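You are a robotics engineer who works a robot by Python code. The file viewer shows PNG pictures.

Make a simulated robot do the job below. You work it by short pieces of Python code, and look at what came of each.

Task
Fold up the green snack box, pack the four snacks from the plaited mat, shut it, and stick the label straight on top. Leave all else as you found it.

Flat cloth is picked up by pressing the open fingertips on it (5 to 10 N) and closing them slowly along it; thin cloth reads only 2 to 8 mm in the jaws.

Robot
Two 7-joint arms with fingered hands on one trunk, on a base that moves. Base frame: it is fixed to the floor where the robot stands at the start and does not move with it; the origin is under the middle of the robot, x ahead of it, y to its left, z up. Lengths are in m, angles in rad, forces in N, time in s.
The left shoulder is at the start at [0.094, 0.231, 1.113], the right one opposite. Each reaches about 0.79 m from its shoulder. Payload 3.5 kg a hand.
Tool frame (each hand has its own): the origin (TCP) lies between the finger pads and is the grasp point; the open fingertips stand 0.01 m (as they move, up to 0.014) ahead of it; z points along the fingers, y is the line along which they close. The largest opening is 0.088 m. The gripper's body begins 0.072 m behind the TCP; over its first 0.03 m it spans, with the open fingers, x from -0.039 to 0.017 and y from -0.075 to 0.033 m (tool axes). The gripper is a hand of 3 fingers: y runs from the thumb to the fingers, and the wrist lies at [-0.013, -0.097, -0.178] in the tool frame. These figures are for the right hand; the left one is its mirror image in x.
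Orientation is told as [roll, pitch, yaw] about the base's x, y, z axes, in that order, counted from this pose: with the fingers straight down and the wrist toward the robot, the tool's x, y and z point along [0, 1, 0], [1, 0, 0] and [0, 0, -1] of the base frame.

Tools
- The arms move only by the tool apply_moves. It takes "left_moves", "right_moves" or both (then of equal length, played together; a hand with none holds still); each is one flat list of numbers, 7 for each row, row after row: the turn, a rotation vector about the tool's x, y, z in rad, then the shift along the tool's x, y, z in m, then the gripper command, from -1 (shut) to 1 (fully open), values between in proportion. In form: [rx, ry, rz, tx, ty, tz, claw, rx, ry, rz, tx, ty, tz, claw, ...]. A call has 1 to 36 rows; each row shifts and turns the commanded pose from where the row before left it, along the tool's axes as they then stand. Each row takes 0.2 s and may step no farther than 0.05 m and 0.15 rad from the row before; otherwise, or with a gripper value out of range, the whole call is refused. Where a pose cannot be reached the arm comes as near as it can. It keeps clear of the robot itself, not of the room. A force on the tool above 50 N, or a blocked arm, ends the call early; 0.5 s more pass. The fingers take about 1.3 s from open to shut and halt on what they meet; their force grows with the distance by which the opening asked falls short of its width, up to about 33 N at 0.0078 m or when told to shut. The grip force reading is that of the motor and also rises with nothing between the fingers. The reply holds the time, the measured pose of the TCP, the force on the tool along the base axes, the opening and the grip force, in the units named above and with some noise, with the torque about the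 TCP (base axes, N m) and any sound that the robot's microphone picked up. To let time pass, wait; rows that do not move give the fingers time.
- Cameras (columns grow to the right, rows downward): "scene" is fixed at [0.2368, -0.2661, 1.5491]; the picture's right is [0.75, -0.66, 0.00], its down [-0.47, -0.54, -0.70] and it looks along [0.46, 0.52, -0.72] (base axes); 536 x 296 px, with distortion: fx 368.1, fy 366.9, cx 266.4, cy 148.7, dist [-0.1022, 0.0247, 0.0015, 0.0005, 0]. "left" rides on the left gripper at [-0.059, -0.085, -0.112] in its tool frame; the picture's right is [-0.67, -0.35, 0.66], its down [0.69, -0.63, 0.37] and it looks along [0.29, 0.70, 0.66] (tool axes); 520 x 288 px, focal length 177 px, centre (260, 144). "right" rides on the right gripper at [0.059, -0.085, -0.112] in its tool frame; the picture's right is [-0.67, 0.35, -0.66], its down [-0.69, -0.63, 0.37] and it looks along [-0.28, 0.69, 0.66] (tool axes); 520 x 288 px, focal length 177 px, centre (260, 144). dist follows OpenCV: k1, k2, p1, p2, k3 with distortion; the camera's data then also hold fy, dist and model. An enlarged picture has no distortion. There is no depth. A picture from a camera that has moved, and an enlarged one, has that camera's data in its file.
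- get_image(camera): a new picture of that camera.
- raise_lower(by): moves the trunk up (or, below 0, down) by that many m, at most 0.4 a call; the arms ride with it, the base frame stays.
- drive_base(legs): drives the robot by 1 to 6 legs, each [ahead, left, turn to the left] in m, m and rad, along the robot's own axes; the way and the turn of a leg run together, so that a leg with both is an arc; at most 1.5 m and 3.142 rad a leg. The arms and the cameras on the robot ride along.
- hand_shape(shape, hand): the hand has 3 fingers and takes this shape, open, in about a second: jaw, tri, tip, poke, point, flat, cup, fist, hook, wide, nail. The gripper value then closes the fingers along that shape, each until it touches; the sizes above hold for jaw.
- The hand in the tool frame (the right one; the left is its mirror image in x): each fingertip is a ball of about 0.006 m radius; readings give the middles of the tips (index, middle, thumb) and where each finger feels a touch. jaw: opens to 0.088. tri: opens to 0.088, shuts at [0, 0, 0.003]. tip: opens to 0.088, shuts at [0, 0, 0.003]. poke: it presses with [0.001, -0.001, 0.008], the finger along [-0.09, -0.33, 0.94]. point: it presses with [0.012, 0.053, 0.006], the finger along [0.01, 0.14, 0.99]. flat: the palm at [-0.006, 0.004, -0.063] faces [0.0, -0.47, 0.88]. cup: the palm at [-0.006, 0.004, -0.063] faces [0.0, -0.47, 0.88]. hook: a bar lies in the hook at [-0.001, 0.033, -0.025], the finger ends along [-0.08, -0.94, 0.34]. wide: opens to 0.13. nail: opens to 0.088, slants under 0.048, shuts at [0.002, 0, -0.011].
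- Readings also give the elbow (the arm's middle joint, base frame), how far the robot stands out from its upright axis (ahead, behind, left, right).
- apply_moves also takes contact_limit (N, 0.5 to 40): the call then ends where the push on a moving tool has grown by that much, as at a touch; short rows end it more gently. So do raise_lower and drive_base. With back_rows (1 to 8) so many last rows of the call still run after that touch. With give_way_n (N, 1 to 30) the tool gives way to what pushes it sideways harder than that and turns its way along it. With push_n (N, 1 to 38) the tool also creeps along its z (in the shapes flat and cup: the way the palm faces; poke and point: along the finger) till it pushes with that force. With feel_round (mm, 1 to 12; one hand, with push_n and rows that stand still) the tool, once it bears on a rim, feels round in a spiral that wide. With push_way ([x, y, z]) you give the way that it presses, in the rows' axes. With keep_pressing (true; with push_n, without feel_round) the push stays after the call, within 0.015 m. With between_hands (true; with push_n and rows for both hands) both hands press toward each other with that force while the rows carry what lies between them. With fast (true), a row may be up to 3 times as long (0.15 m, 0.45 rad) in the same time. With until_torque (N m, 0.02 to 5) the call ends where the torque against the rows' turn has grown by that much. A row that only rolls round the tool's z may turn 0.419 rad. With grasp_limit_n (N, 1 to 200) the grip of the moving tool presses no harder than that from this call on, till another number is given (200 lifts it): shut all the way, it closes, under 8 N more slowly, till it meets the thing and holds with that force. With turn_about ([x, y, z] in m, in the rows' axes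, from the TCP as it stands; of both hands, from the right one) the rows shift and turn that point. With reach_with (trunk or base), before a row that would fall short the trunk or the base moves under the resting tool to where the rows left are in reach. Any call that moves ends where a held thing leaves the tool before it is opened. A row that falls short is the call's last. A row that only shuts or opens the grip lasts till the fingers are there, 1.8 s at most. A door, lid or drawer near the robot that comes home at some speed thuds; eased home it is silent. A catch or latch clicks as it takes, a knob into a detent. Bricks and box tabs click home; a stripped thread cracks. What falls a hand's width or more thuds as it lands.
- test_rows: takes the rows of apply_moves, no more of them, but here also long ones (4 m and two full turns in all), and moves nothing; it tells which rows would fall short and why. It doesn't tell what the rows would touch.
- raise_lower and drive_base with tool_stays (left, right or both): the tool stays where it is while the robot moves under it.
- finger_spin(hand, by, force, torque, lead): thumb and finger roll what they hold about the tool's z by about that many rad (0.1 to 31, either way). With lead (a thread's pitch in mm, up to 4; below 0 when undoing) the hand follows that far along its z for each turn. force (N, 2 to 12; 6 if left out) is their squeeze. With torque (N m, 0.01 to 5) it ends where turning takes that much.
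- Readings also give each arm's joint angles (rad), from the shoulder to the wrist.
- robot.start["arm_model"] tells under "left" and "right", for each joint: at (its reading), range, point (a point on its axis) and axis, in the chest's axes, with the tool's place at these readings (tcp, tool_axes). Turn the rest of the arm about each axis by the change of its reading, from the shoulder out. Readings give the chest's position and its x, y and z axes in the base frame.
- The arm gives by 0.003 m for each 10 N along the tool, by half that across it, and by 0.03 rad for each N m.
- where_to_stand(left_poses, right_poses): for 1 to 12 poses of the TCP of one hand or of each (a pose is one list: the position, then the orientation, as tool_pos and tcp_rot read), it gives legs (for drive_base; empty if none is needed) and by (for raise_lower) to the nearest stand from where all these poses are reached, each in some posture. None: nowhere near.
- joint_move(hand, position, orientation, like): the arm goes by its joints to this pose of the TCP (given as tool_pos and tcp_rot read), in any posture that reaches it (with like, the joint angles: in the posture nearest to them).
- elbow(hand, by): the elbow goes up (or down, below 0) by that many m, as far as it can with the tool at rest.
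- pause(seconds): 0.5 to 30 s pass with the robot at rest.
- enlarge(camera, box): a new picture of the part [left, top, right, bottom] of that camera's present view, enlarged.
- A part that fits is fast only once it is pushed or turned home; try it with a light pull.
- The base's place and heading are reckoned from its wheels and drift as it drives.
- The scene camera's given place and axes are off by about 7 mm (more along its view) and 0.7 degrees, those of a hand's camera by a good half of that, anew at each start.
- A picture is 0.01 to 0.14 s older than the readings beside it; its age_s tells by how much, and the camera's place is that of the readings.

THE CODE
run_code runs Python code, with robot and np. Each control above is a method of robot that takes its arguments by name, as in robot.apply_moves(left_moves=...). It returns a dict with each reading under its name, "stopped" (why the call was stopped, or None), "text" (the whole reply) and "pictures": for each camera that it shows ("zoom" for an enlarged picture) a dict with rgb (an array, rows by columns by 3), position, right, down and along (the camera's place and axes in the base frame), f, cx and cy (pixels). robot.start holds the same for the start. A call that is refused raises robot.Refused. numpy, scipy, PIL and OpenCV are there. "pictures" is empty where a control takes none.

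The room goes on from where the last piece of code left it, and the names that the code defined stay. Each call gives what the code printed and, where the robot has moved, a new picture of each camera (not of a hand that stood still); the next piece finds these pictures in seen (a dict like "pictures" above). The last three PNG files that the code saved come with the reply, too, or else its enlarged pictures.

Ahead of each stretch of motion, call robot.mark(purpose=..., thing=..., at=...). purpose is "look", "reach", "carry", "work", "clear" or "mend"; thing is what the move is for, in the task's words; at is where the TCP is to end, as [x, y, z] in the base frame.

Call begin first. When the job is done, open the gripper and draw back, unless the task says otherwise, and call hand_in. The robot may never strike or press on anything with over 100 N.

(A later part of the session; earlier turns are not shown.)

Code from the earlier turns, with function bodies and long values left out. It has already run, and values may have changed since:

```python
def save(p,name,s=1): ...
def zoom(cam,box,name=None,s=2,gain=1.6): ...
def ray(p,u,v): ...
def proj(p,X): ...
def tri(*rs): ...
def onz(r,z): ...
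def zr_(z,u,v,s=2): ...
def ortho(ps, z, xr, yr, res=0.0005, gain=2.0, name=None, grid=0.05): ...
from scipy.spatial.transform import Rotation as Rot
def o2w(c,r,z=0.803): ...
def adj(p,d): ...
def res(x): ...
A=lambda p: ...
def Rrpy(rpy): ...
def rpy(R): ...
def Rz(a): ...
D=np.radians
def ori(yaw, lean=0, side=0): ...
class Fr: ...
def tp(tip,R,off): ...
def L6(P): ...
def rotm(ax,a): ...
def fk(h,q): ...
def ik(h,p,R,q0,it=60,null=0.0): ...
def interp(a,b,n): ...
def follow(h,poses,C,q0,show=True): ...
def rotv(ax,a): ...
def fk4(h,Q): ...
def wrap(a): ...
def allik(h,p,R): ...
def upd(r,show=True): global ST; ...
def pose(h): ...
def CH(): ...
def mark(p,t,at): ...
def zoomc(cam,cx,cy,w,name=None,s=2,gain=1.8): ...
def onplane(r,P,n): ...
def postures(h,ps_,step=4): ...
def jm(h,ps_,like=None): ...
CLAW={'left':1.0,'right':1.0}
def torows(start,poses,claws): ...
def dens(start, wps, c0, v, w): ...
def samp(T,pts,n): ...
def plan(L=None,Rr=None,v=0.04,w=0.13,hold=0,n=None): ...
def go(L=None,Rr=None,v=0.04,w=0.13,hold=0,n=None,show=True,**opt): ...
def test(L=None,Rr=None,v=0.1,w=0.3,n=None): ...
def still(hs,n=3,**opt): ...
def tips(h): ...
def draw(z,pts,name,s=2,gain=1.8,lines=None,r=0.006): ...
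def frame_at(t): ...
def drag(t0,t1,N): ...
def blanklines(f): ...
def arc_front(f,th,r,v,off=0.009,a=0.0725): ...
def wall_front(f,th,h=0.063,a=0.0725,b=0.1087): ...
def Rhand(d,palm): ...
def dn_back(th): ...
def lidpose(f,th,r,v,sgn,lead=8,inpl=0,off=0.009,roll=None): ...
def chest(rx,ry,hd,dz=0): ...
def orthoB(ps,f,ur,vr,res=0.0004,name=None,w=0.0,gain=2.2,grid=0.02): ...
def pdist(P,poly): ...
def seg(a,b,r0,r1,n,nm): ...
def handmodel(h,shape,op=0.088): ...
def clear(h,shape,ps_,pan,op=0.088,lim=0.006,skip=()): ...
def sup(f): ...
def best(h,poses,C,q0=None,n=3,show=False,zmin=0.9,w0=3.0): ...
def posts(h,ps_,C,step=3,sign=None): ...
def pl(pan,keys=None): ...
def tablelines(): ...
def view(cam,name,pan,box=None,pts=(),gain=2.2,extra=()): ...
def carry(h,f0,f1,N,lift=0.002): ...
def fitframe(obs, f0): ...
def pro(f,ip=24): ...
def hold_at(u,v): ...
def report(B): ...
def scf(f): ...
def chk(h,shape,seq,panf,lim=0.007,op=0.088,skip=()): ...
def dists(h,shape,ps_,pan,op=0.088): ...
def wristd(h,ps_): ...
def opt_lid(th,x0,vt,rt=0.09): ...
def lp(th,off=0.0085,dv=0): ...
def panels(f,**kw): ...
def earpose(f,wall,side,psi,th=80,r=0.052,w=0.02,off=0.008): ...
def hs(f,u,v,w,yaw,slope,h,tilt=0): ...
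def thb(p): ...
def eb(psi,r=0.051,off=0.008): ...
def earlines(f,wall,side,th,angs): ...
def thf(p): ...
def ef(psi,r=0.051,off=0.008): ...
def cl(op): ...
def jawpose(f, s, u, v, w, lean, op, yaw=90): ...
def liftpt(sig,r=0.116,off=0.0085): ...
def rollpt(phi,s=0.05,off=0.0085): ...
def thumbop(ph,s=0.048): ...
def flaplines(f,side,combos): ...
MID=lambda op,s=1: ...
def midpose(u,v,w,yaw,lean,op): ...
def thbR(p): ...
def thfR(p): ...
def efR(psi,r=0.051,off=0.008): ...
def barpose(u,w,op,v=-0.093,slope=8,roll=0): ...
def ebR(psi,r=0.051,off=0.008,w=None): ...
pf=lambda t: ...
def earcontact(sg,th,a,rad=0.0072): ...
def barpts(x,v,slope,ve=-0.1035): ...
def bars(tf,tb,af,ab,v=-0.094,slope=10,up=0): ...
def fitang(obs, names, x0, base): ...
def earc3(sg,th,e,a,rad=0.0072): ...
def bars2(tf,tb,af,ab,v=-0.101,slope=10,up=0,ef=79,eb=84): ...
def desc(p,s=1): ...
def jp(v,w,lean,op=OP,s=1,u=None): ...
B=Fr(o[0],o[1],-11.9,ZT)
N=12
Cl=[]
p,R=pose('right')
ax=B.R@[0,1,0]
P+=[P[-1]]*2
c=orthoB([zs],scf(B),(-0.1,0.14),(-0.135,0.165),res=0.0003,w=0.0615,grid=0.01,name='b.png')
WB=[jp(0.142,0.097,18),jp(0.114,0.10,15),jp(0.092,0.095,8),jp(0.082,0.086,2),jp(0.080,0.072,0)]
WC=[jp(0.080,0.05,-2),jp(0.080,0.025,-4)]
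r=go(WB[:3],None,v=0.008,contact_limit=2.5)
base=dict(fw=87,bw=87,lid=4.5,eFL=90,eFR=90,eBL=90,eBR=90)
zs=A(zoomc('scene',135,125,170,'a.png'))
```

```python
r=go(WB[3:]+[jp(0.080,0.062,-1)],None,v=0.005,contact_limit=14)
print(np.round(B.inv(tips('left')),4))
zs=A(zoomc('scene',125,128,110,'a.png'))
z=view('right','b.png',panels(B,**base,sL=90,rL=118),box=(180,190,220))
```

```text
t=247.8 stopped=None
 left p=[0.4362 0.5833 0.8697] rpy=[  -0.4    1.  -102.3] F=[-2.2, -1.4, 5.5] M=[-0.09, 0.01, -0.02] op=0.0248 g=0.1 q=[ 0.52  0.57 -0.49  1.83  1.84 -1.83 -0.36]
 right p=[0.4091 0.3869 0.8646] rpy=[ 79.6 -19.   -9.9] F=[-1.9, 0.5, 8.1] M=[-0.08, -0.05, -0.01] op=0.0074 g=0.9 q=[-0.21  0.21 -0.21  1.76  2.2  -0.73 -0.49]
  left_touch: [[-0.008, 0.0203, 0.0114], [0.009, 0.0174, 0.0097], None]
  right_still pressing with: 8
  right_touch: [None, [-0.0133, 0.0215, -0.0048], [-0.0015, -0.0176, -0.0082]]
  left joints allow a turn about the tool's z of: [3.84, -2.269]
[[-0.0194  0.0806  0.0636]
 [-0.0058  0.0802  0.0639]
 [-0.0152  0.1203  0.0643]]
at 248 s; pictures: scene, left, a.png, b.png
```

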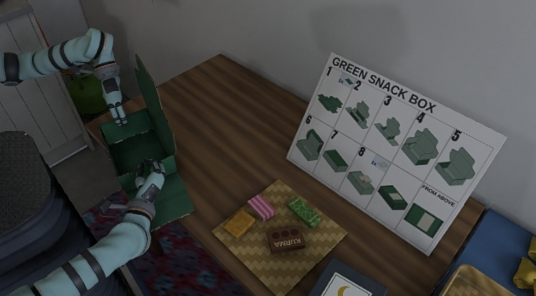

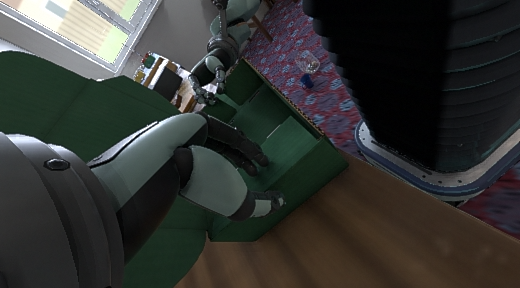

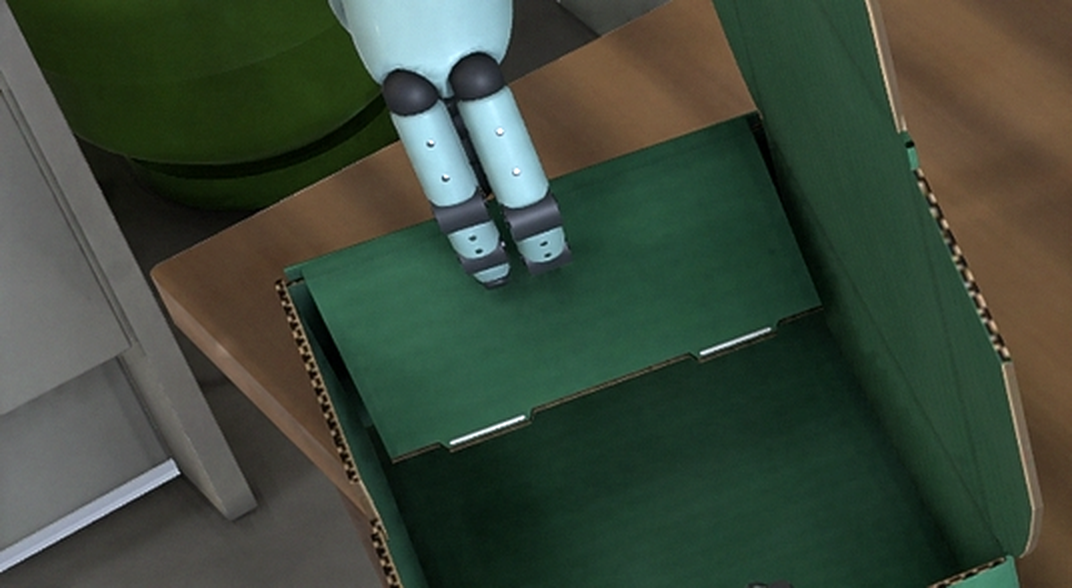

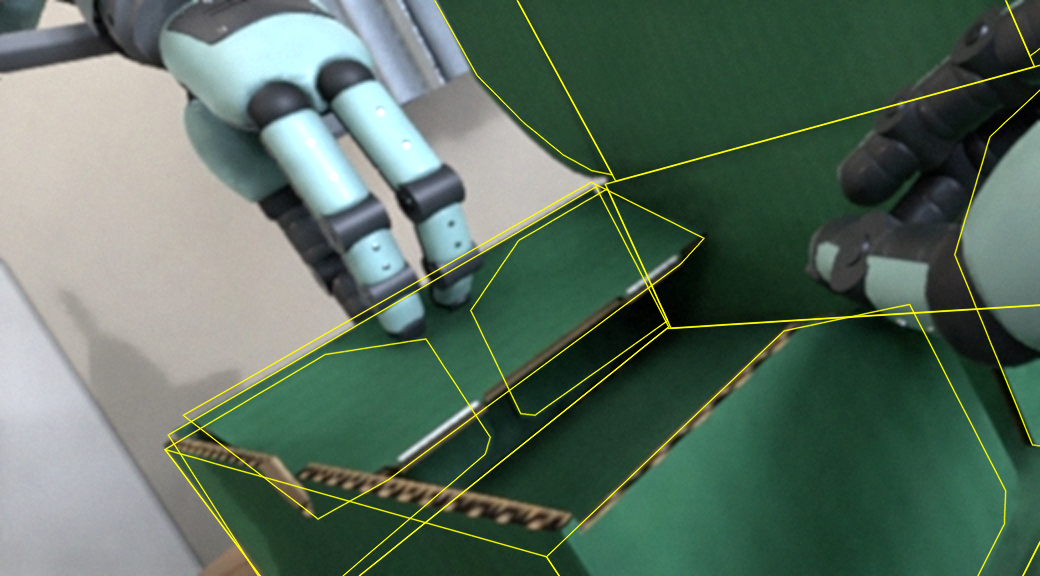

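```python
WC=[jp(0.079,0.046,-2),jp(0.079,0.024,-4)]
r=go(WC,None,v=0.005,contact_limit=18)
print(np.round(B.inv(tips('left')),4))
zs=A(zoomc('scene',122,128,90,'a.png'))
z=view('right','b.png',panels(B,**base,sL=90,rL=158),box=(180,190,220))
```

```text
t=249.9 stopped=None
 left p=[0.4359 0.5804 0.8286] rpy=[  -0.1    4.1 -101.9] F=[-0.3, -2.6, 2.1] M=[-0.04, 0.02, 0.01] op=0.0257 g=0.1 q=[ 0.48  0.51 -0.52  1.76  1.7  -1.8  -0.43]
 right p=[0.4092 0.3868 0.8646] rpy=[ 79.8 -19.   -9.9] F=[-1.7, 0.5, 7.8] M=[-0.06, -0.07, 0.01] op=0.0077 g=0.6 q=[-0.21  0.21 -0.21  1.76  2.2  -0.73 -0.49]
  left_touch: [[-0.0047, 0.0139, 0.0046], [0.0092, 0.0138, 0.0051], None]
  right_still pressing with: 8
  right_touch: [None, [-0.0131, 0.0215, -0.0047], [-0.0017, -0.0179, -0.0078]]
  left joints allow a turn about the tool's z of: [3.84, -2.094]
[[-0.0194  0.0779  0.0222]
 [-0.0057  0.0784  0.0218]
 [-0.015   0.1175  0.0243]]
at 250 s; pictures: scene, left, a.png, b.png
```

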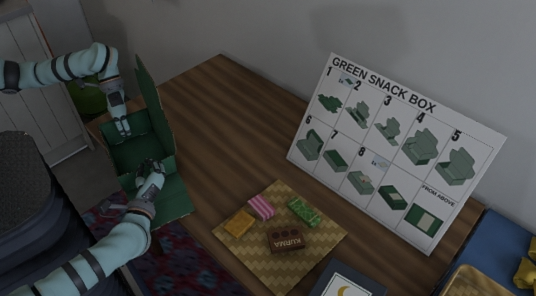

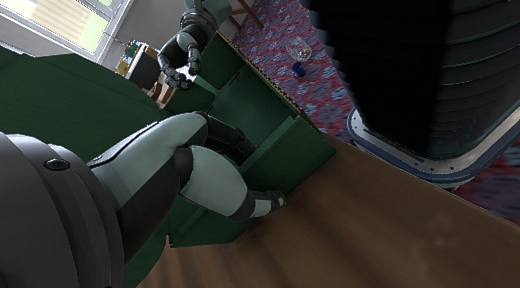

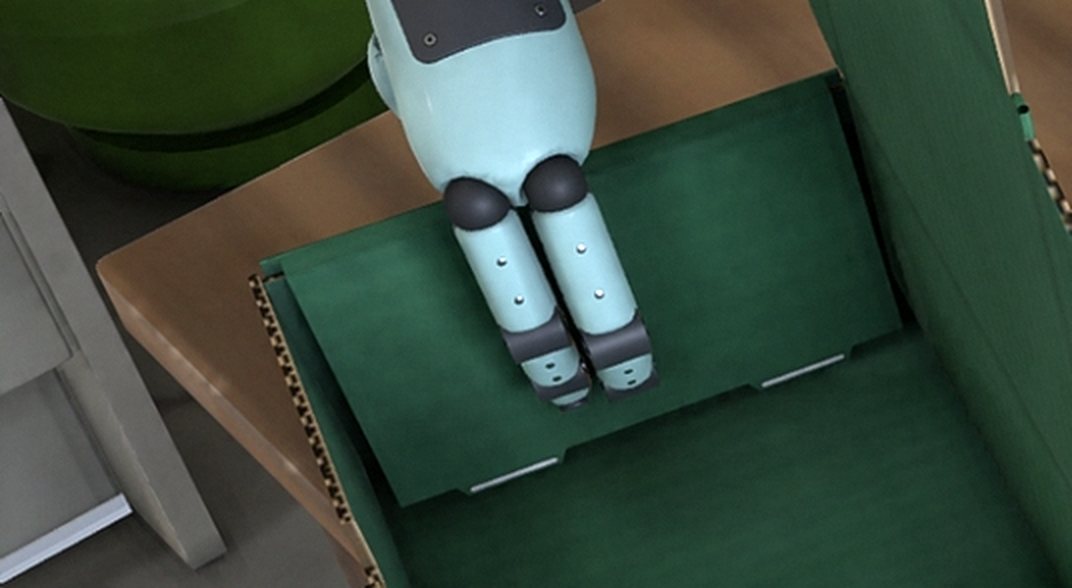

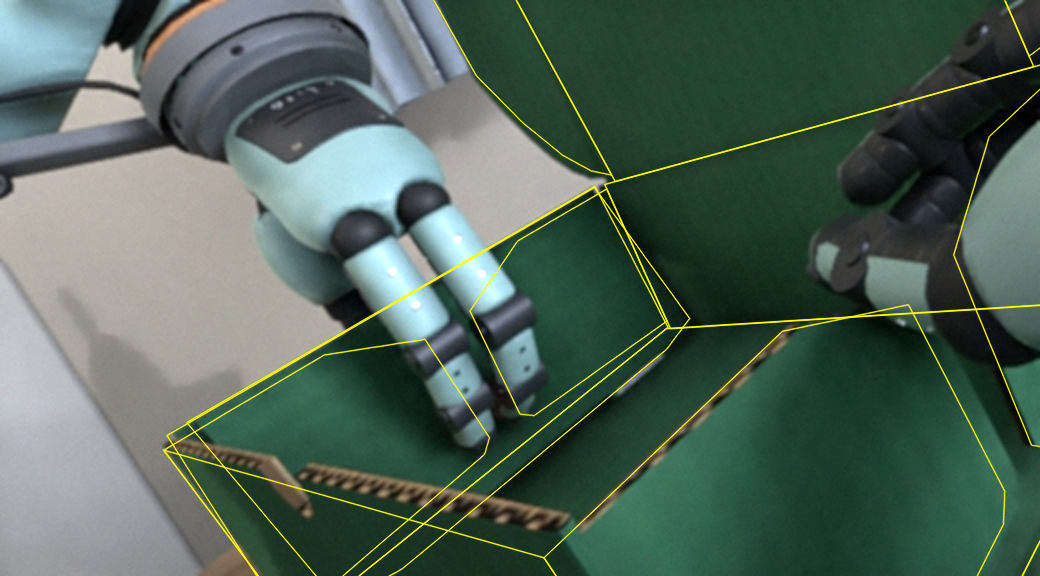

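```python
p,R=pose('left'); P=[];Cl=[]
opsq=[0.0226,0.0226,0.0192,0.0192,0.0158,0.0158,0.0124,0.0124,0.009,0.009,0.0045,0.0045,0.0045]
for i,o_ in enumerate(opsq):
    P.append((p+B.R@[0,0.0075*min(1,(i+0.5)/10),0],R)); Cl.append(cl(o_))
r=upd(robot.apply_moves(left_moves=torows((p,R),P,Cl),grasp_limit_n=22)); CLAW['left']=Cl[-1]
print([l for l in r['text'].split('\n') if 'sound' in l or 'click' in l])
print(np.round(B.inv(tips('left')),4))
zs=A(zoomc('scene',122,128,90,'a.png'))
z=zoomc('right',190,200,160,'b.png')
```

```text
t=252.8 stopped=None
 left p=[0.4388 0.5874 0.8292] rpy=[  -0.2    4.  -101.9] F=[0.2, -2.0, -0.5] M=[-0.03, 0.03, 0.03] op=0.011 g=22.4 q=[ 0.47  0.52 -0.52  1.75  1.71 -1.8  -0.44]
 right p=[0.411  0.3878 0.8636] rpy=[ 79.6 -18.9  -9.9] F=[-1.3, 0.5, 7.0] M=[-0.08, -0.07, -0.05] op=0.0077 g=0.9 q=[-0.21  0.21 -0.21  1.76  2.2  -0.73 -0.49]
  left_mean force: [0.01, -1.92, 0.01]
  left_touch: [[-0.0063, 0.0069, 0.0018], [0.0095, 0.0066, 0.0017], [-0.0012, -0.0031, 0.0003]]
  right_mean force: [-1.27, 0.34, 7.43]
  right_still pressing with: 8
  right_touch: [None, [-0.0128, 0.0221, -0.005], [-0.0016, -0.0185, -0.0077]]
  left joints allow a turn about the tool's z of: [3.665, -2.094]
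[]
[[-0.0189  0.0941  0.024 ]
 [-0.0033  0.0937  0.0237]
 [-0.0143  0.1114  0.0252]]
at 253 s; pictures: scene, left, a.png, b.png
```

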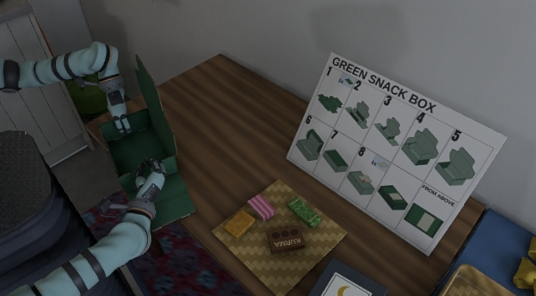

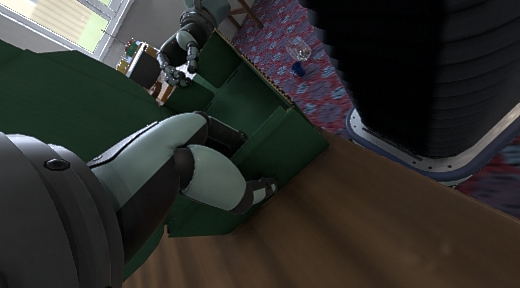

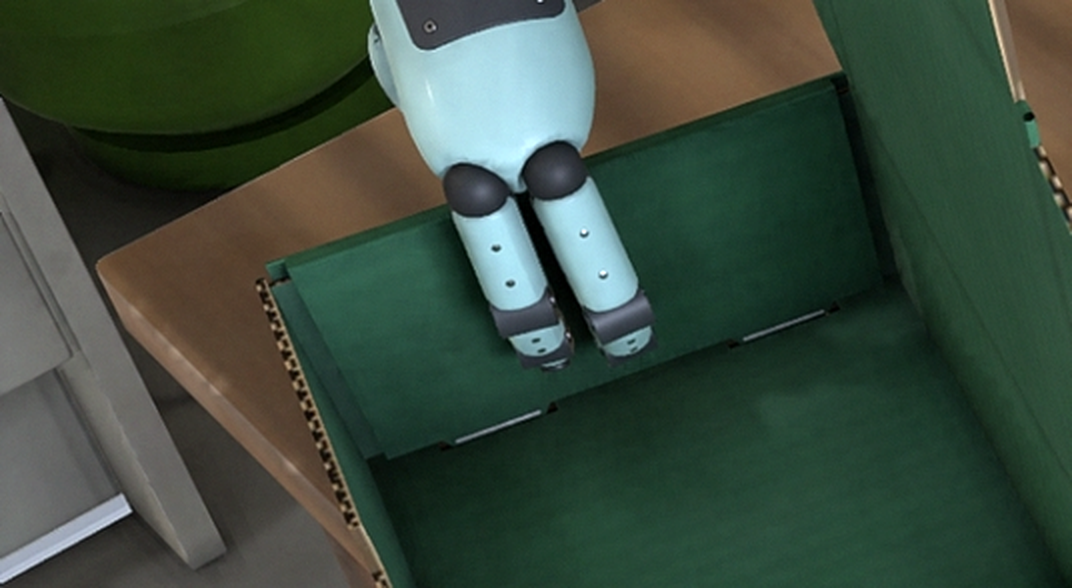

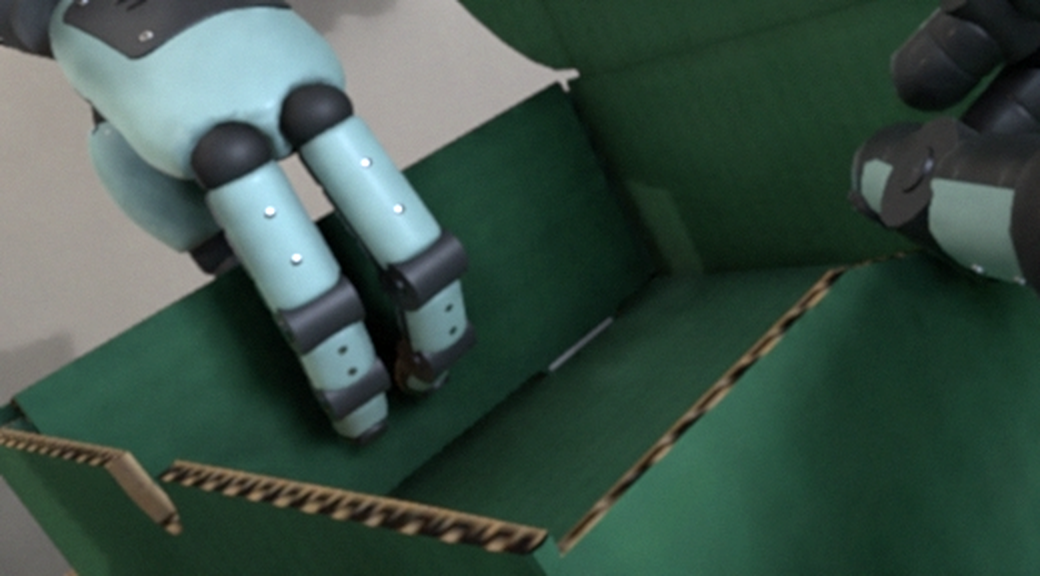

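```python
def snd(r): print('SOUND:',[l for l in r['text'].split('\n') if any(k in l.lower() for k in('sound','click','hear','thud','crack'))])
p,R=pose('left'); c=p+R@[0,0.002,0.002]; ax=B.R@[-1,0,0]; P=[]
for k in range(1,8):
    d=Rot.from_rotvec(ax*D(7)*k/7).as_matrix(); P.append((c+d@(p-c)+[0,0,-0.008*k/7],d@R))
print(desc(P[-1]+(cl(0.009),)))
r=upd(robot.apply_moves(left_moves=torows((p,R),P,[CLAW['left']]*7),contact_limit=28)); snd(r)
print(np.round(B.inv(tips('left')),4))
zs=A(zoomc('scene',122,128,90,'a.png'))
z=zoomc('right',190,200,160,'b.png')
```

```text
fing [-0.0114  0.0937  0.016 ] thumb [-0.0134  0.1147  0.0159] lean 3 op 0.009
t=254.7 stopped=None
 left p=[0.4397 0.5879 0.8264] rpy=[  -0.1   -3.  -101.5] F=[-0.2, -2.5, 16.5] M=[0.01, 0.03, 0.0] op=0.0111 g=22.1 q=[ 0.43  0.51 -0.45  1.7   1.78 -1.75 -0.57]
 right p=[0.4098 0.3859 0.8641] rpy=[ 79.8 -18.9  -9.9] F=[0.2, 0.3, 6.0] M=[-0.08, -0.08, 0.02] op=0.0077 g=0.9 q=[-0.21  0.21 -0.21  1.75  2.2  -0.73 -0.49]
  left_touch: [[-0.0073, 0.0073, 0.0026], [0.0103, 0.0069, 0.0013], [-0.0012, -0.0025, 0.0013]]
  right_still pressing with: 8
  right_touch: [None, [-0.0131, 0.0222, -0.0051], [-0.0021, -0.0166, -0.0083]]
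  left joints allow a turn about the tool's z of: [3.665, -1.92]
SOUND: []
[[-0.0198  0.0941  0.0223]
 [-0.0025  0.0941  0.0222]
 [-0.0141  0.1109  0.0236]]
at 255 s; pictures: scene, left, a.png, b.png
```

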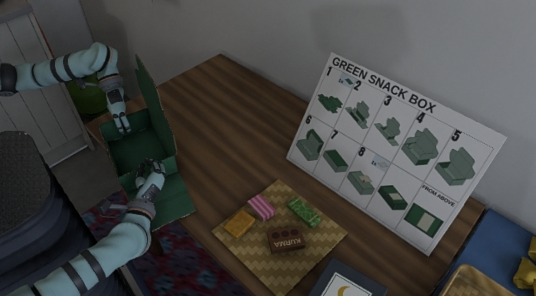

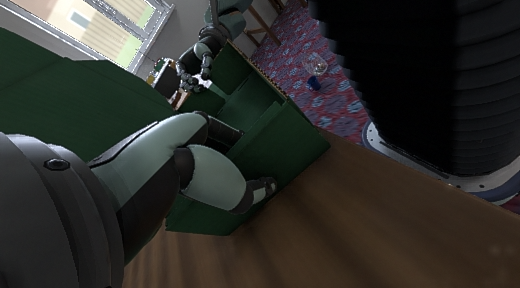

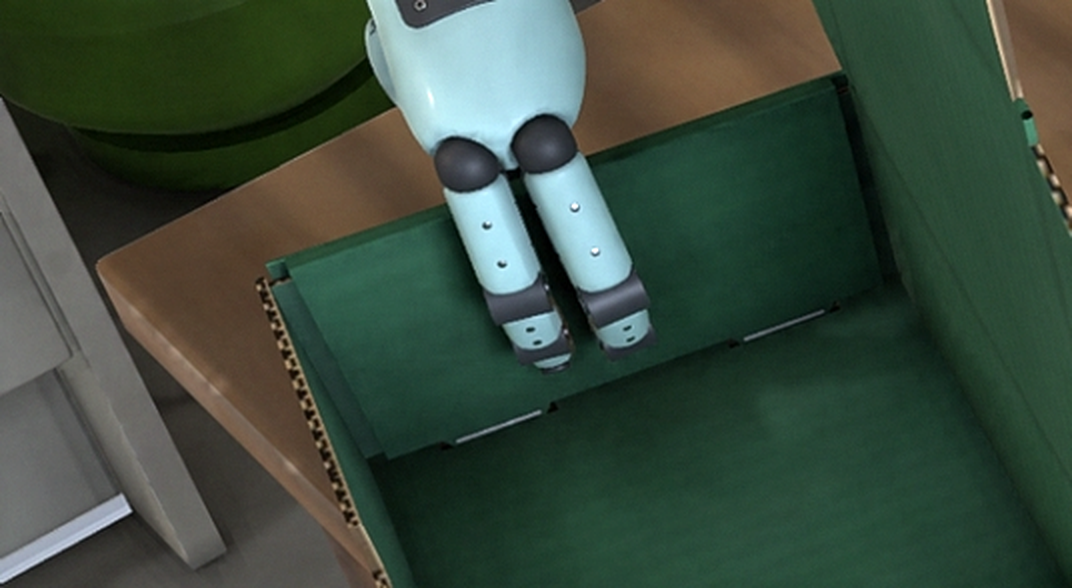

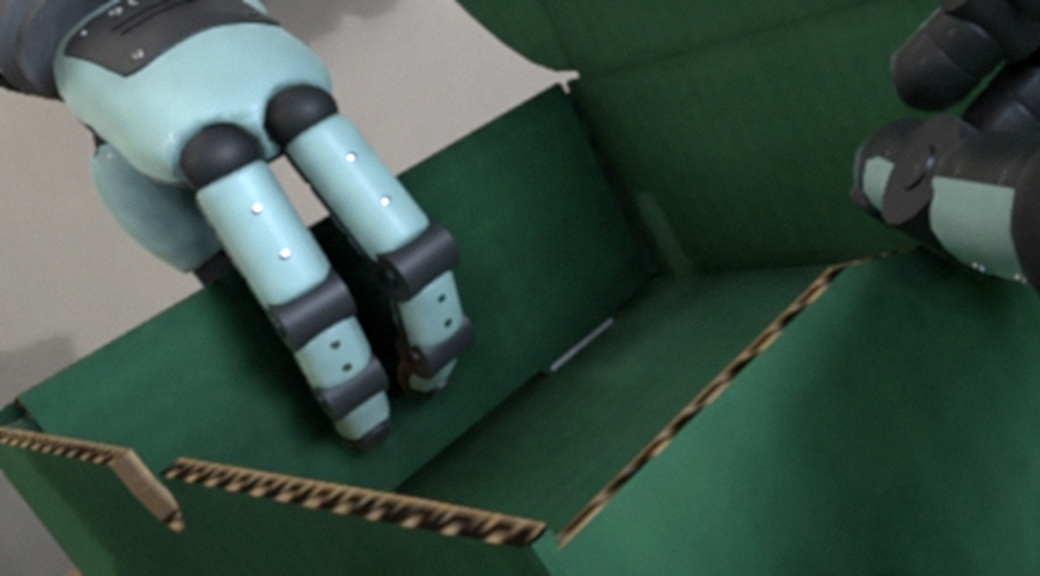

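```python
z=zoomc('scene',130,135,44,'a.png',gain=2.6)
z=zoomc('right',195,215,80,'b.png',gain=2.8)
z=zoomc('left',270,135,140,'c.png',gain=2.8)
print(r['text'])
```

```text
time: 254.7
left_tool_pos: [0.4397, 0.5879, 0.8264]
left_tcp_rot: [-0.002, -0.052, -1.772]
left_contact_force: [-0.2, -2.5, 16.5]
left_moment: [0.01, 0.03, 0.0]
left_opening: 0.0111
left_gripper_force: 22.1
left_shape: jaw
left_fingertips: [[-0.0072, 0.0105, 0.0022], [0.0101, 0.0106, 0.0022], [-0.0014, -0.0061, 0.0]]
left_touch: [[-0.0073, 0.0073, 0.0026], [0.0103, 0.0069, 0.0013], [-0.0012, -0.0025, 0.0013]]
left_joint angles: [0.428, 0.508, -0.449, 1.705, 1.784, -1.747, -0.567]
left_elbow: [0.2352, 0.8444, 0.9673]
right_tool_pos: [0.4098, 0.3859, 0.8641]
right_tcp_rot: [1.392, -0.33, -0.173]
right_contact_force: [0.2, 0.3, 6.0]
right_still pressing with: 8
right_moment: [-0.08, -0.08, 0.02]
right_opening: 0.0077
right_gripper_force: 0.9
right_shape: jaw
right_fingertips: [[0.0049, 0.0092, 0.0031], [-0.009, 0.0075, 0.0028], [0.002, -0.0074, 0.0013]]
right_touch: [-, [-0.0131, 0.0222, -0.0051], [-0.0021, -0.0166, -0.0083]]
right_joint angles: [-0.211, 0.206, -0.209, 1.754, 2.199, -0.733, -0.492]
right_elbow: [0.0059, 0.1965, 0.9226]
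left joints allow a turn about the tool's z of: [3.665, -1.92]
trunk travel left (down, up): [-0.286, 0.168]
robot x, y, heading: [0.0455, 0.4925, -0.045]
stands out: [0.473, 0.245, 0.439, 0.354]
chest position: [0.0403, 0.4903, 1.2118]
chest axes: [[0.9961, -0.0465, -0.0756], [0.0466, 0.9989, 0.0006], [0.0755, -0.0041, 0.9971]]
at 255 s; pictures: a.png, b.png, c.png
```

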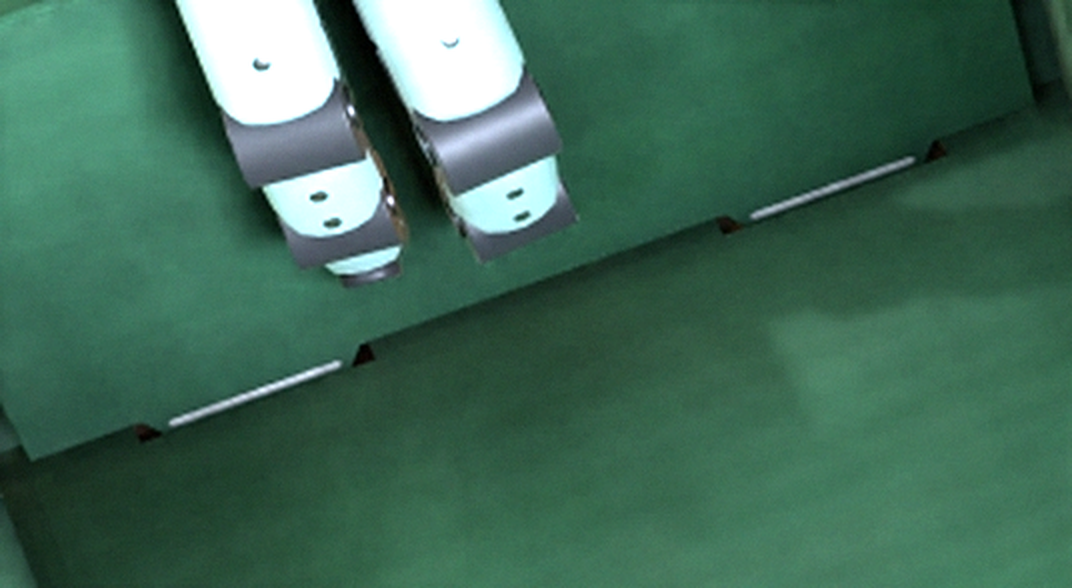

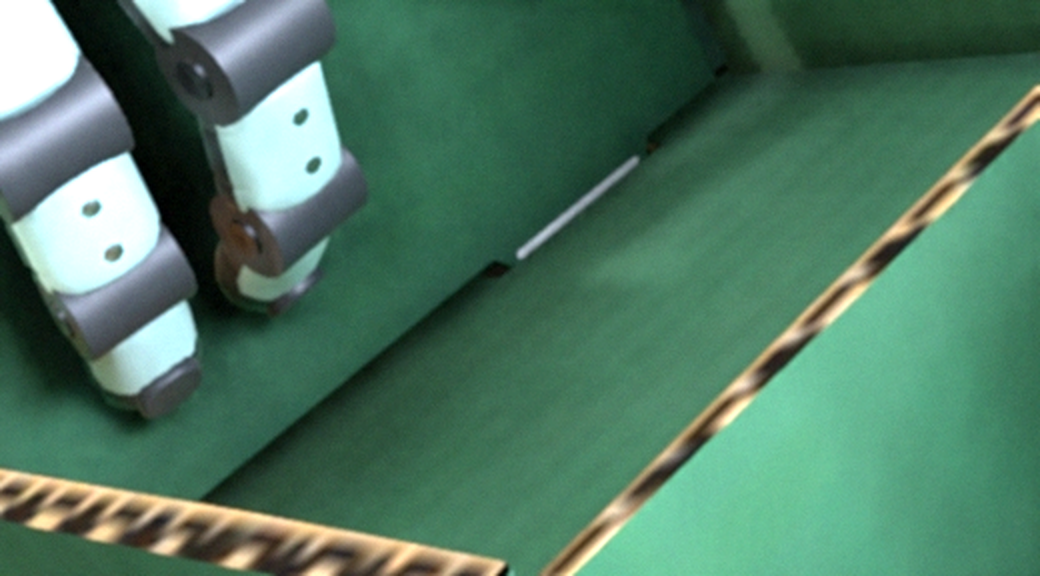

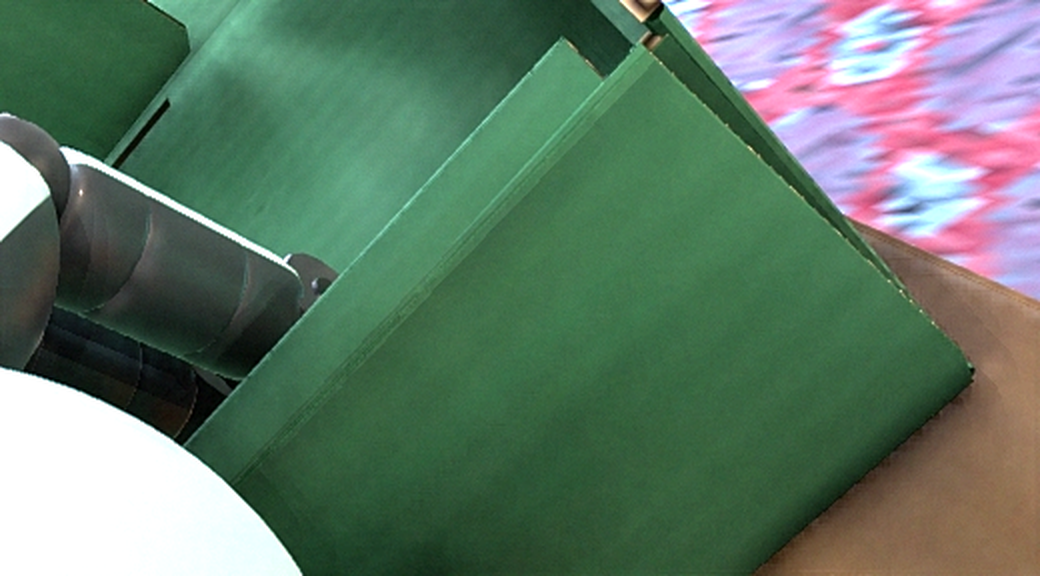

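```python
p,R=pose('left'); c=p+R@[0,0.002,0.002]; ax=B.R@[-1,0,0]; P=[(p,R)]*2
for k in range(1,8):
    d=Rot.from_rotvec(ax*D(7)*k/7).as_matrix(); P.append((c+d@(p-c)+[0,0,-0.007*k/7],d@R))
r=upd(robot.apply_moves(left_moves=torows((p,R),P,[-1]*9),grasp_limit_n=33,contact_limit=20)); CLAW['left']=-1; snd(r)
print(np.round(B.inv(tips('left')),4))
z=zoomc('scene',130,135,44,'a.png',gain=2.6)
z=zoomc('left',270,135,140,'c.png',gain=2.8)
```

```text
t=257.0 stopped=None
 left p=[0.4387 0.5892 0.8248] rpy=[   0.1  -10.3 -101.6] F=[-0.7, 2.1, 27.1] M=[-0.06, 0.03, -0.04] op=0.0102 g=33.0 q=[ 0.39  0.5  -0.39  1.64  1.88 -1.72 -0.7 ]
 right p=[0.4085 0.3853 0.8632] rpy=[ 79.8 -19.   -9.9] F=[0.8, -0.3, 7.0] M=[-0.07, -0.04, 0.03] op=0.0071 g=0.7 q=[-0.21  0.2  -0.21  1.75  2.2  -0.74 -0.5 ]
  left_touch: [[-0.0046, 0.0082, 0.0023], [0.0081, 0.0078, 0.0015], [0.0002, -0.0008, -0.0005]]
  right_still pressing with: 8
  right_touch: [None, [-0.0129, 0.0211, -0.0049], [-0.0022, -0.0163, -0.0086]]
  left joints allow a turn about the tool's z of: [3.491, -1.92]
SOUND: []
[[-0.0184  0.0952  0.0204]
 [-0.0057  0.0941  0.0223]
 [-0.0138  0.1097  0.0219]]
at 257 s; pictures: scene, left, a.png, c.png
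```

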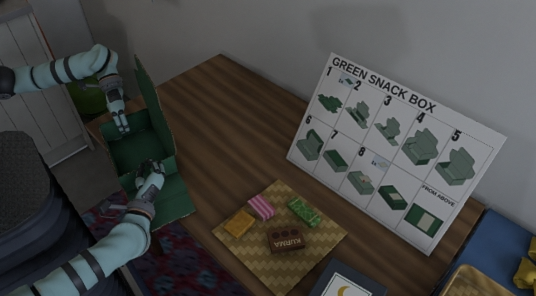

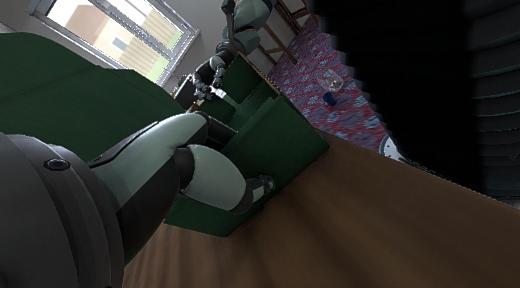

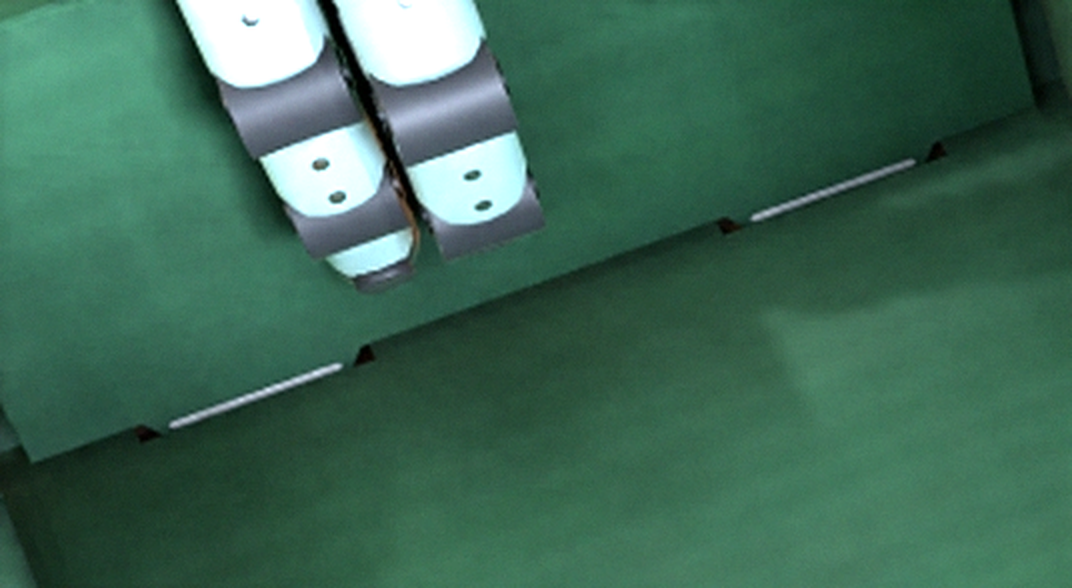

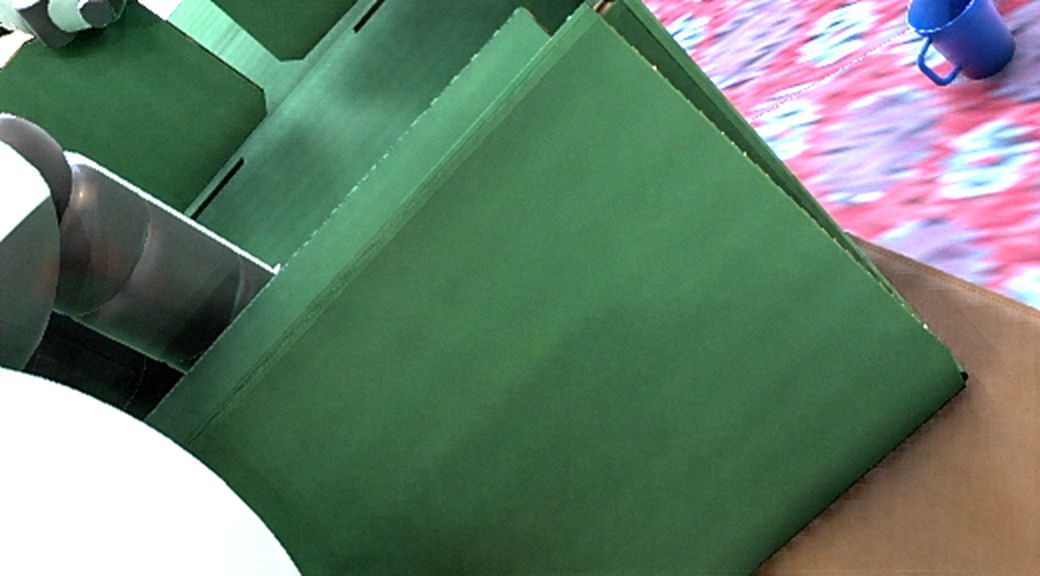

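```python
def presspose(u,v,w,lean=25,yaw=90,op=0.03): return jawpose(B,-1,u,-v,w,lean,op,yaw)
def handgap(pL,opL,pR,opR,sL='jaw',sR='jaw'):
    P,r1,n1=handmodel('left',sL,opL); Q,r2,n2=handmodel('right',sR,opR); P=pL[0]+P@pL[1].T; Q=pR[0]+Q@pR[1].T
    d=np.linalg.norm(P[:,None]-Q[None],axis=2)-r1[:,None]-r2[None]; i,j=np.unravel_index(d.argmin(),d.shape); return '%s-%s %.0f'%(n1[i],n2[j],d[i,j]*1000)
panN=panels(B,**base,sL=90,rL=180)
p,R=pose('right')
for yaw in(90,75,60):
    PR=[(p+[0,0,0.025],R,CLAW['right']),presspose(-0.04,-0.02,0.115,45,yaw,0.02),presspose(-0.049,0.075,0.10,30,yaw),presspose(-0.049,0.101,0.084,28,yaw),presspose(-0.049,0.101,0.068,28,yaw)]
    print('yaw',yaw); seq=[(p,R)]+PR
    for a,b in zip(seq[1:],seq[2:]):
        for q in interp(a[:2],b[:2],3): print('  ',np.round(B.inv(q[0]),3),clear('right','jaw',q,panN,0.03,lim=0.008),'|',handgap(pose('left'),0.01,q,0.03))
    r=test(None,PR)
```

```text
yaw 90
   [-0.015 -0.078  0.092]  | mid-idxtip 139
   [-0.028 -0.056  0.099]  | mid-midtip 117
   [-0.042 -0.033  0.106]  | idx-midtip 96
   [-0.045 -0.004  0.101]  | idx-midtip 66
   [-0.048  0.026  0.097]  | idx-midtip 37
   [-0.051  0.055  0.092]  | idx-midtip 13
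   [-0.051  0.064  0.087]  | idx-midtip 7
   [-0.051  0.072  0.082]  | idx-mid 5
   [-0.051  0.081  0.077]  | palm-mid 3
   [-0.051  0.081  0.071] midtip-innerL:7 idxtip-innerL:7 | palm-mid 3
   [-0.051  0.081  0.066] midtip-innerL:1 idxtip-innerL:1 idxtip-outerL:4 midtip-outerL:4 midtip-earFL:5 idxtip-earFL:5 | palm-mid 3
   [-0.051  0.081  0.061] idxtip-innerL:-4 midtip-innerL:-4 midtip-earFL:-0 idxtip-earFL:-0 idxtip-outerL:0 midtip-outerL:0 | palm-mid 2
every row is in reach
right fingertips at the last pose, as now bent (base frame): [[0.397, 0.585, 0.861], [0.411, 0.582, 0.861], [0.397, 0.57, 0.856]]
yaw 75
   [-0.016 -0.077  0.092]  | mid-idxtip 140
   [-0.031 -0.055  0.099]  | idx-idxtip 117
   [-0.045 -0.032  0.106]  | idx-idxtip 97
   [-0.049 -0.003  0.101]  | idx-midtip 68
   [-0.052  0.027  0.097]  | idx-midtip 39
   [-0.056  0.057  0.092]  | idx-midtip 14
   [-0.056  0.065  0.087]  | idx-midtip 8
   [-0.056  0.074  0.082] thumbtip-front:7 | idx-mid 5
   [-0.056  0.082  0.077] thumbtip-front:5 | palm-mid 4
   [-0.056  0.082  0.071] thumbtip-front:4 idxtip-innerL:7 midtip-innerL:7 thumb-front:7 idxtip-outerL:8 | idx-mid 4
   [-0.056  0.082  0.066] idxtip-innerL:1 midtip-innerL:2 idxtip-outerL:3 thumbtip-front:3 thumb-front:3 idxtip-earFL:4 midtip-outerL:5 midtip-earFL:5 | palm-mid 3
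   [-0.056  0.082  0.061] idxtip-innerL:-4 midtip-innerL:-3 idxtip-outerL:-1 idxtip-earFL:-1 thumb-front:1 midtip-earFL:1 thumbtip-front:2 midtip-outerL:2 | idx-mid 3
every row is in reach
right fingertips at the last pose, as now bent (base frame): [[0.395, 0.587, 0.861], [0.408, 0.581, 0.861], [0.391, 0.573, 0.856]]
yaw 60
   [-0.017 -0.077  0.092]  | mid-idxtip 140
   [-0.033 -0.054  0.099]  | idx-idxtip 116
   [-0.048 -0.031  0.106]  | idx-idxtip 95
   [-0.052 -0.001  0.101]  | idx-idxtip 66
   [-0.057  0.029  0.097]  | idx-idxtip 40
   [-0.061  0.059  0.092]  | idx-midtip 15
   [-0.061  0.068  0.087] thumbtip-front:6 | idx-midtip 9
   [-0.061  0.076  0.082] thumbtip-front:1 | idx-mid 6
   [-0.061  0.085  0.077] thumbtip-front:-3 | idx-mid 5
   [-0.061  0.085  0.071] thumbtip-front:-4 thumb-front:4 idxtip-innerL:7 idxtip-outerL:7 midtip-innerL:7 | idx-mid 4
   [-0.061  0.085  0.066] thumbtip-front:-7 thumb-front:-1 idxtip-innerL:2 idxtip-outerL:2 midtip-innerL:2 idxtip-earFL:4 midtip-earFL:6 midtip-outerL:6 | idx-mid 4
   [-0.061  0.085  0.061] thumbtip-front:-8 thumb-front:-6 idxtip-innerL:-3 idxtip-outerL:-2 midtip-innerL:-2 idxtip-earFL:-1 midtip-earFL:2 midtip-outerL:4 | idx-mid 4
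every row is in reach
right fingertips at the last pose, as now bent (base frame): [[0.394, 0.59, 0.862], [0.404, 0.581, 0.861], [0.387, 0.578, 0.856]]
at 257 s; pictures: scene
```

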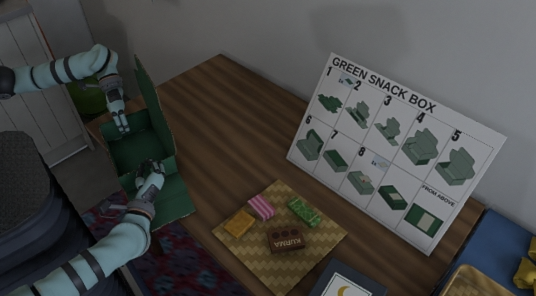

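```python
for lean,u in((40,-0.051),(48,-0.051),(55,-0.051)):
    PR=[(p+[0,0,0.025],R,CLAW['right']),presspose(-0.04,-0.02,0.115,50,75,0.02),presspose(u,0.075,0.10,lean,90,0.02),presspose(u,0.101,0.084,lean,90,0.02),presspose(u,0.101,0.070,lean,90,0.02)]
    print('lean',lean); seq=[(p,R)]+PR
    for a,b in zip(seq[1:],seq[2:]):
        for q in interp(a[:2],b[:2],2): print('  ',np.round(B.inv(q[0]),3),clear('right','jaw',q,panN,0.02,lim=0.008),'|',handgap(pose('left'),0.01,q,0.02))
    r=robot.test_rows(**plan(None,PR,0.1,0.3)); print(r['text'].split('\n')[0])
```

```text
lean 40
   [-0.023 -0.066  0.095]  | idx-idxtip 129
   [-0.045 -0.032  0.105]  | idx-idxtip 99
   [-0.049  0.015  0.098]  | idx-midtip 54
   [-0.053  0.061  0.092]  | idx-midtip 14
   [-0.053  0.074  0.084]  | idx-midtip 8
   [-0.053  0.087  0.076]  | palm-mid 6
   [-0.053  0.087  0.069] midtip-innerL:5 idxtip-innerL:5 idxtip-outerL:7 midtip-outerL:7 | idx-mid 5
   [-0.053  0.087  0.062] idxtip-innerL:-2 midtip-innerL:-2 idxtip-outerL:1 midtip-outerL:1 midtip-earFL:1 idxtip-earFL:2 | idx-mid 4
every row is in reach
lean 48
   [-0.023 -0.066  0.095]  | idx-idxtip 129
   [-0.045 -0.032  0.105]  | idx-idxtip 99
   [-0.049  0.015  0.097]  | idx-midtip 54
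   [-0.053  0.062  0.09 ]  | idx-midtip 14
   [-0.053  0.075  0.082]  | idx-midtip 8
   [-0.053  0.088  0.074]  | idx-mid 6
   [-0.053  0.088  0.067] wrist-earFR:4 midtip-innerL:5 idxtip-innerL:5 midtip-outerL:7 idxtip-outerL:7 | idx-mid 5
   [-0.053  0.088  0.06 ] wrist-earFR:-3 idxtip-innerL:-2 midtip-innerL:-2 idxtip-outerL:1 midtip-outerL:1 midtip-earFL:1 idxtip-earFL:2 | idx-mid 5
every row is in reach
lean 55
   [-0.023 -0.066  0.095]  | idx-idxtip 129
   [-0.045 -0.032  0.105]  | idx-idxtip 99
   [-0.049  0.016  0.097]  | idx-midtip 54
   [-0.053  0.063  0.089]  | idx-midtip 14
   [-0.053  0.076  0.081] wrist-earFR:-2 | idx-midtip 8
   [-0.053  0.089  0.073] wrist-earFR:-14 wrist-front:-0 | idx-mid 6
   [-0.053  0.089  0.066] wrist-earFR:-21 wrist-front:-5 cuff-front:3 midtip-innerL:5 idxtip-innerL:5 idxtip-outerL:7 midtip-outerL:7 | idx-mid 6
   [-0.053  0.089  0.059] wrist-earFR:-28 wrist-front:-9 idxtip-innerL:-2 midtip-innerL:-2 cuff-front:-1 idxtip-outerL:1 midtip-outerL:1 midtip-earFL:1 idxtip-earFL:2 thumb-front:7 | idx-mid 6
every row is in reach
at 257 s; pictures: scene
```

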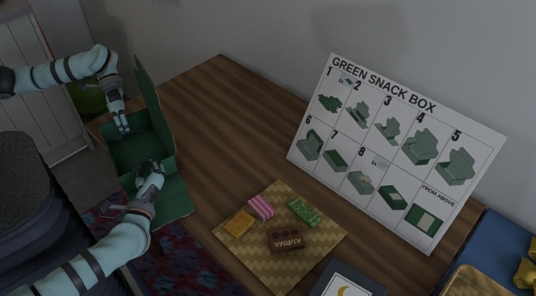

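```python
lean,u=38,-0.052; p,R=pose('right'); pl_,Rl=pose('left')
PR=[(p+[0,0,0.025],R,CLAW['right']),presspose(-0.04,-0.02,0.115,45,75,0.02),presspose(u,0.075,0.10,lean,90,0.02),presspose(u,0.101,0.084,lean,90,0.02)]
mark('reach','top of the left side wall of the green snack box',PR[-1][0])
r=go([(pl_+[0,0,0.0092],Rl,-1)],PR[:1],n=3,show=False); print(r['stopped'],r['left_contact_force'])
pl_,Rl=pose('left')
r=go([(pl_,Rl,-1)],PR[1:],v=0.035,grasp_limit_n=8)
print(np.round(B.inv(tips('right')),4))
z=zoomc('scene',122,125,80,'a.png',gain=2.0)
z=zoomc('right',270,175,150,'b.png',gain=2.0)
```

```text
stopped in row 3 (right hand): the held thing left the tool; the commanded pose is now the measured one [-0.8, -0.7, 4.2]
t=261.3 stopped=None
 left p=[0.4398 0.5893 0.8261] rpy=[  -0.2  -10.1 -101.7] F=[0.1, -0.8, 3.5] M=[0.03, 0.0, -0.02] op=0.0124 g=8.0 q=[ 0.39  0.51 -0.4   1.66  1.89 -1.72 -0.68]
 right p=[0.3984 0.581  0.8773] rpy=[  0.  -37.5  78.2] F=[-0.4, 0.5, -0.7] M=[-0.03, -0.01, -0.01] op=0.0202 g=0.1 q=[ 0.29  0.21 -0.68  1.79  1.43 -0.91 -0.66]
  left_touch: [[-0.0054, 0.0071, 0.0025], [0.0103, 0.0068, 0.0024], [0.0001, -0.0016, 0.0009]]
  left joints allow a turn about the tool's z of: [3.142, -1.92]
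  right joints allow a turn about the tool's z of: [0.698, -6.283]
[[-0.0564  0.1027  0.0819]
 [-0.0425  0.1026  0.0819]
 [-0.0515  0.077   0.0627]]
at 261 s; pictures: scene, right, a.png, b.png
```

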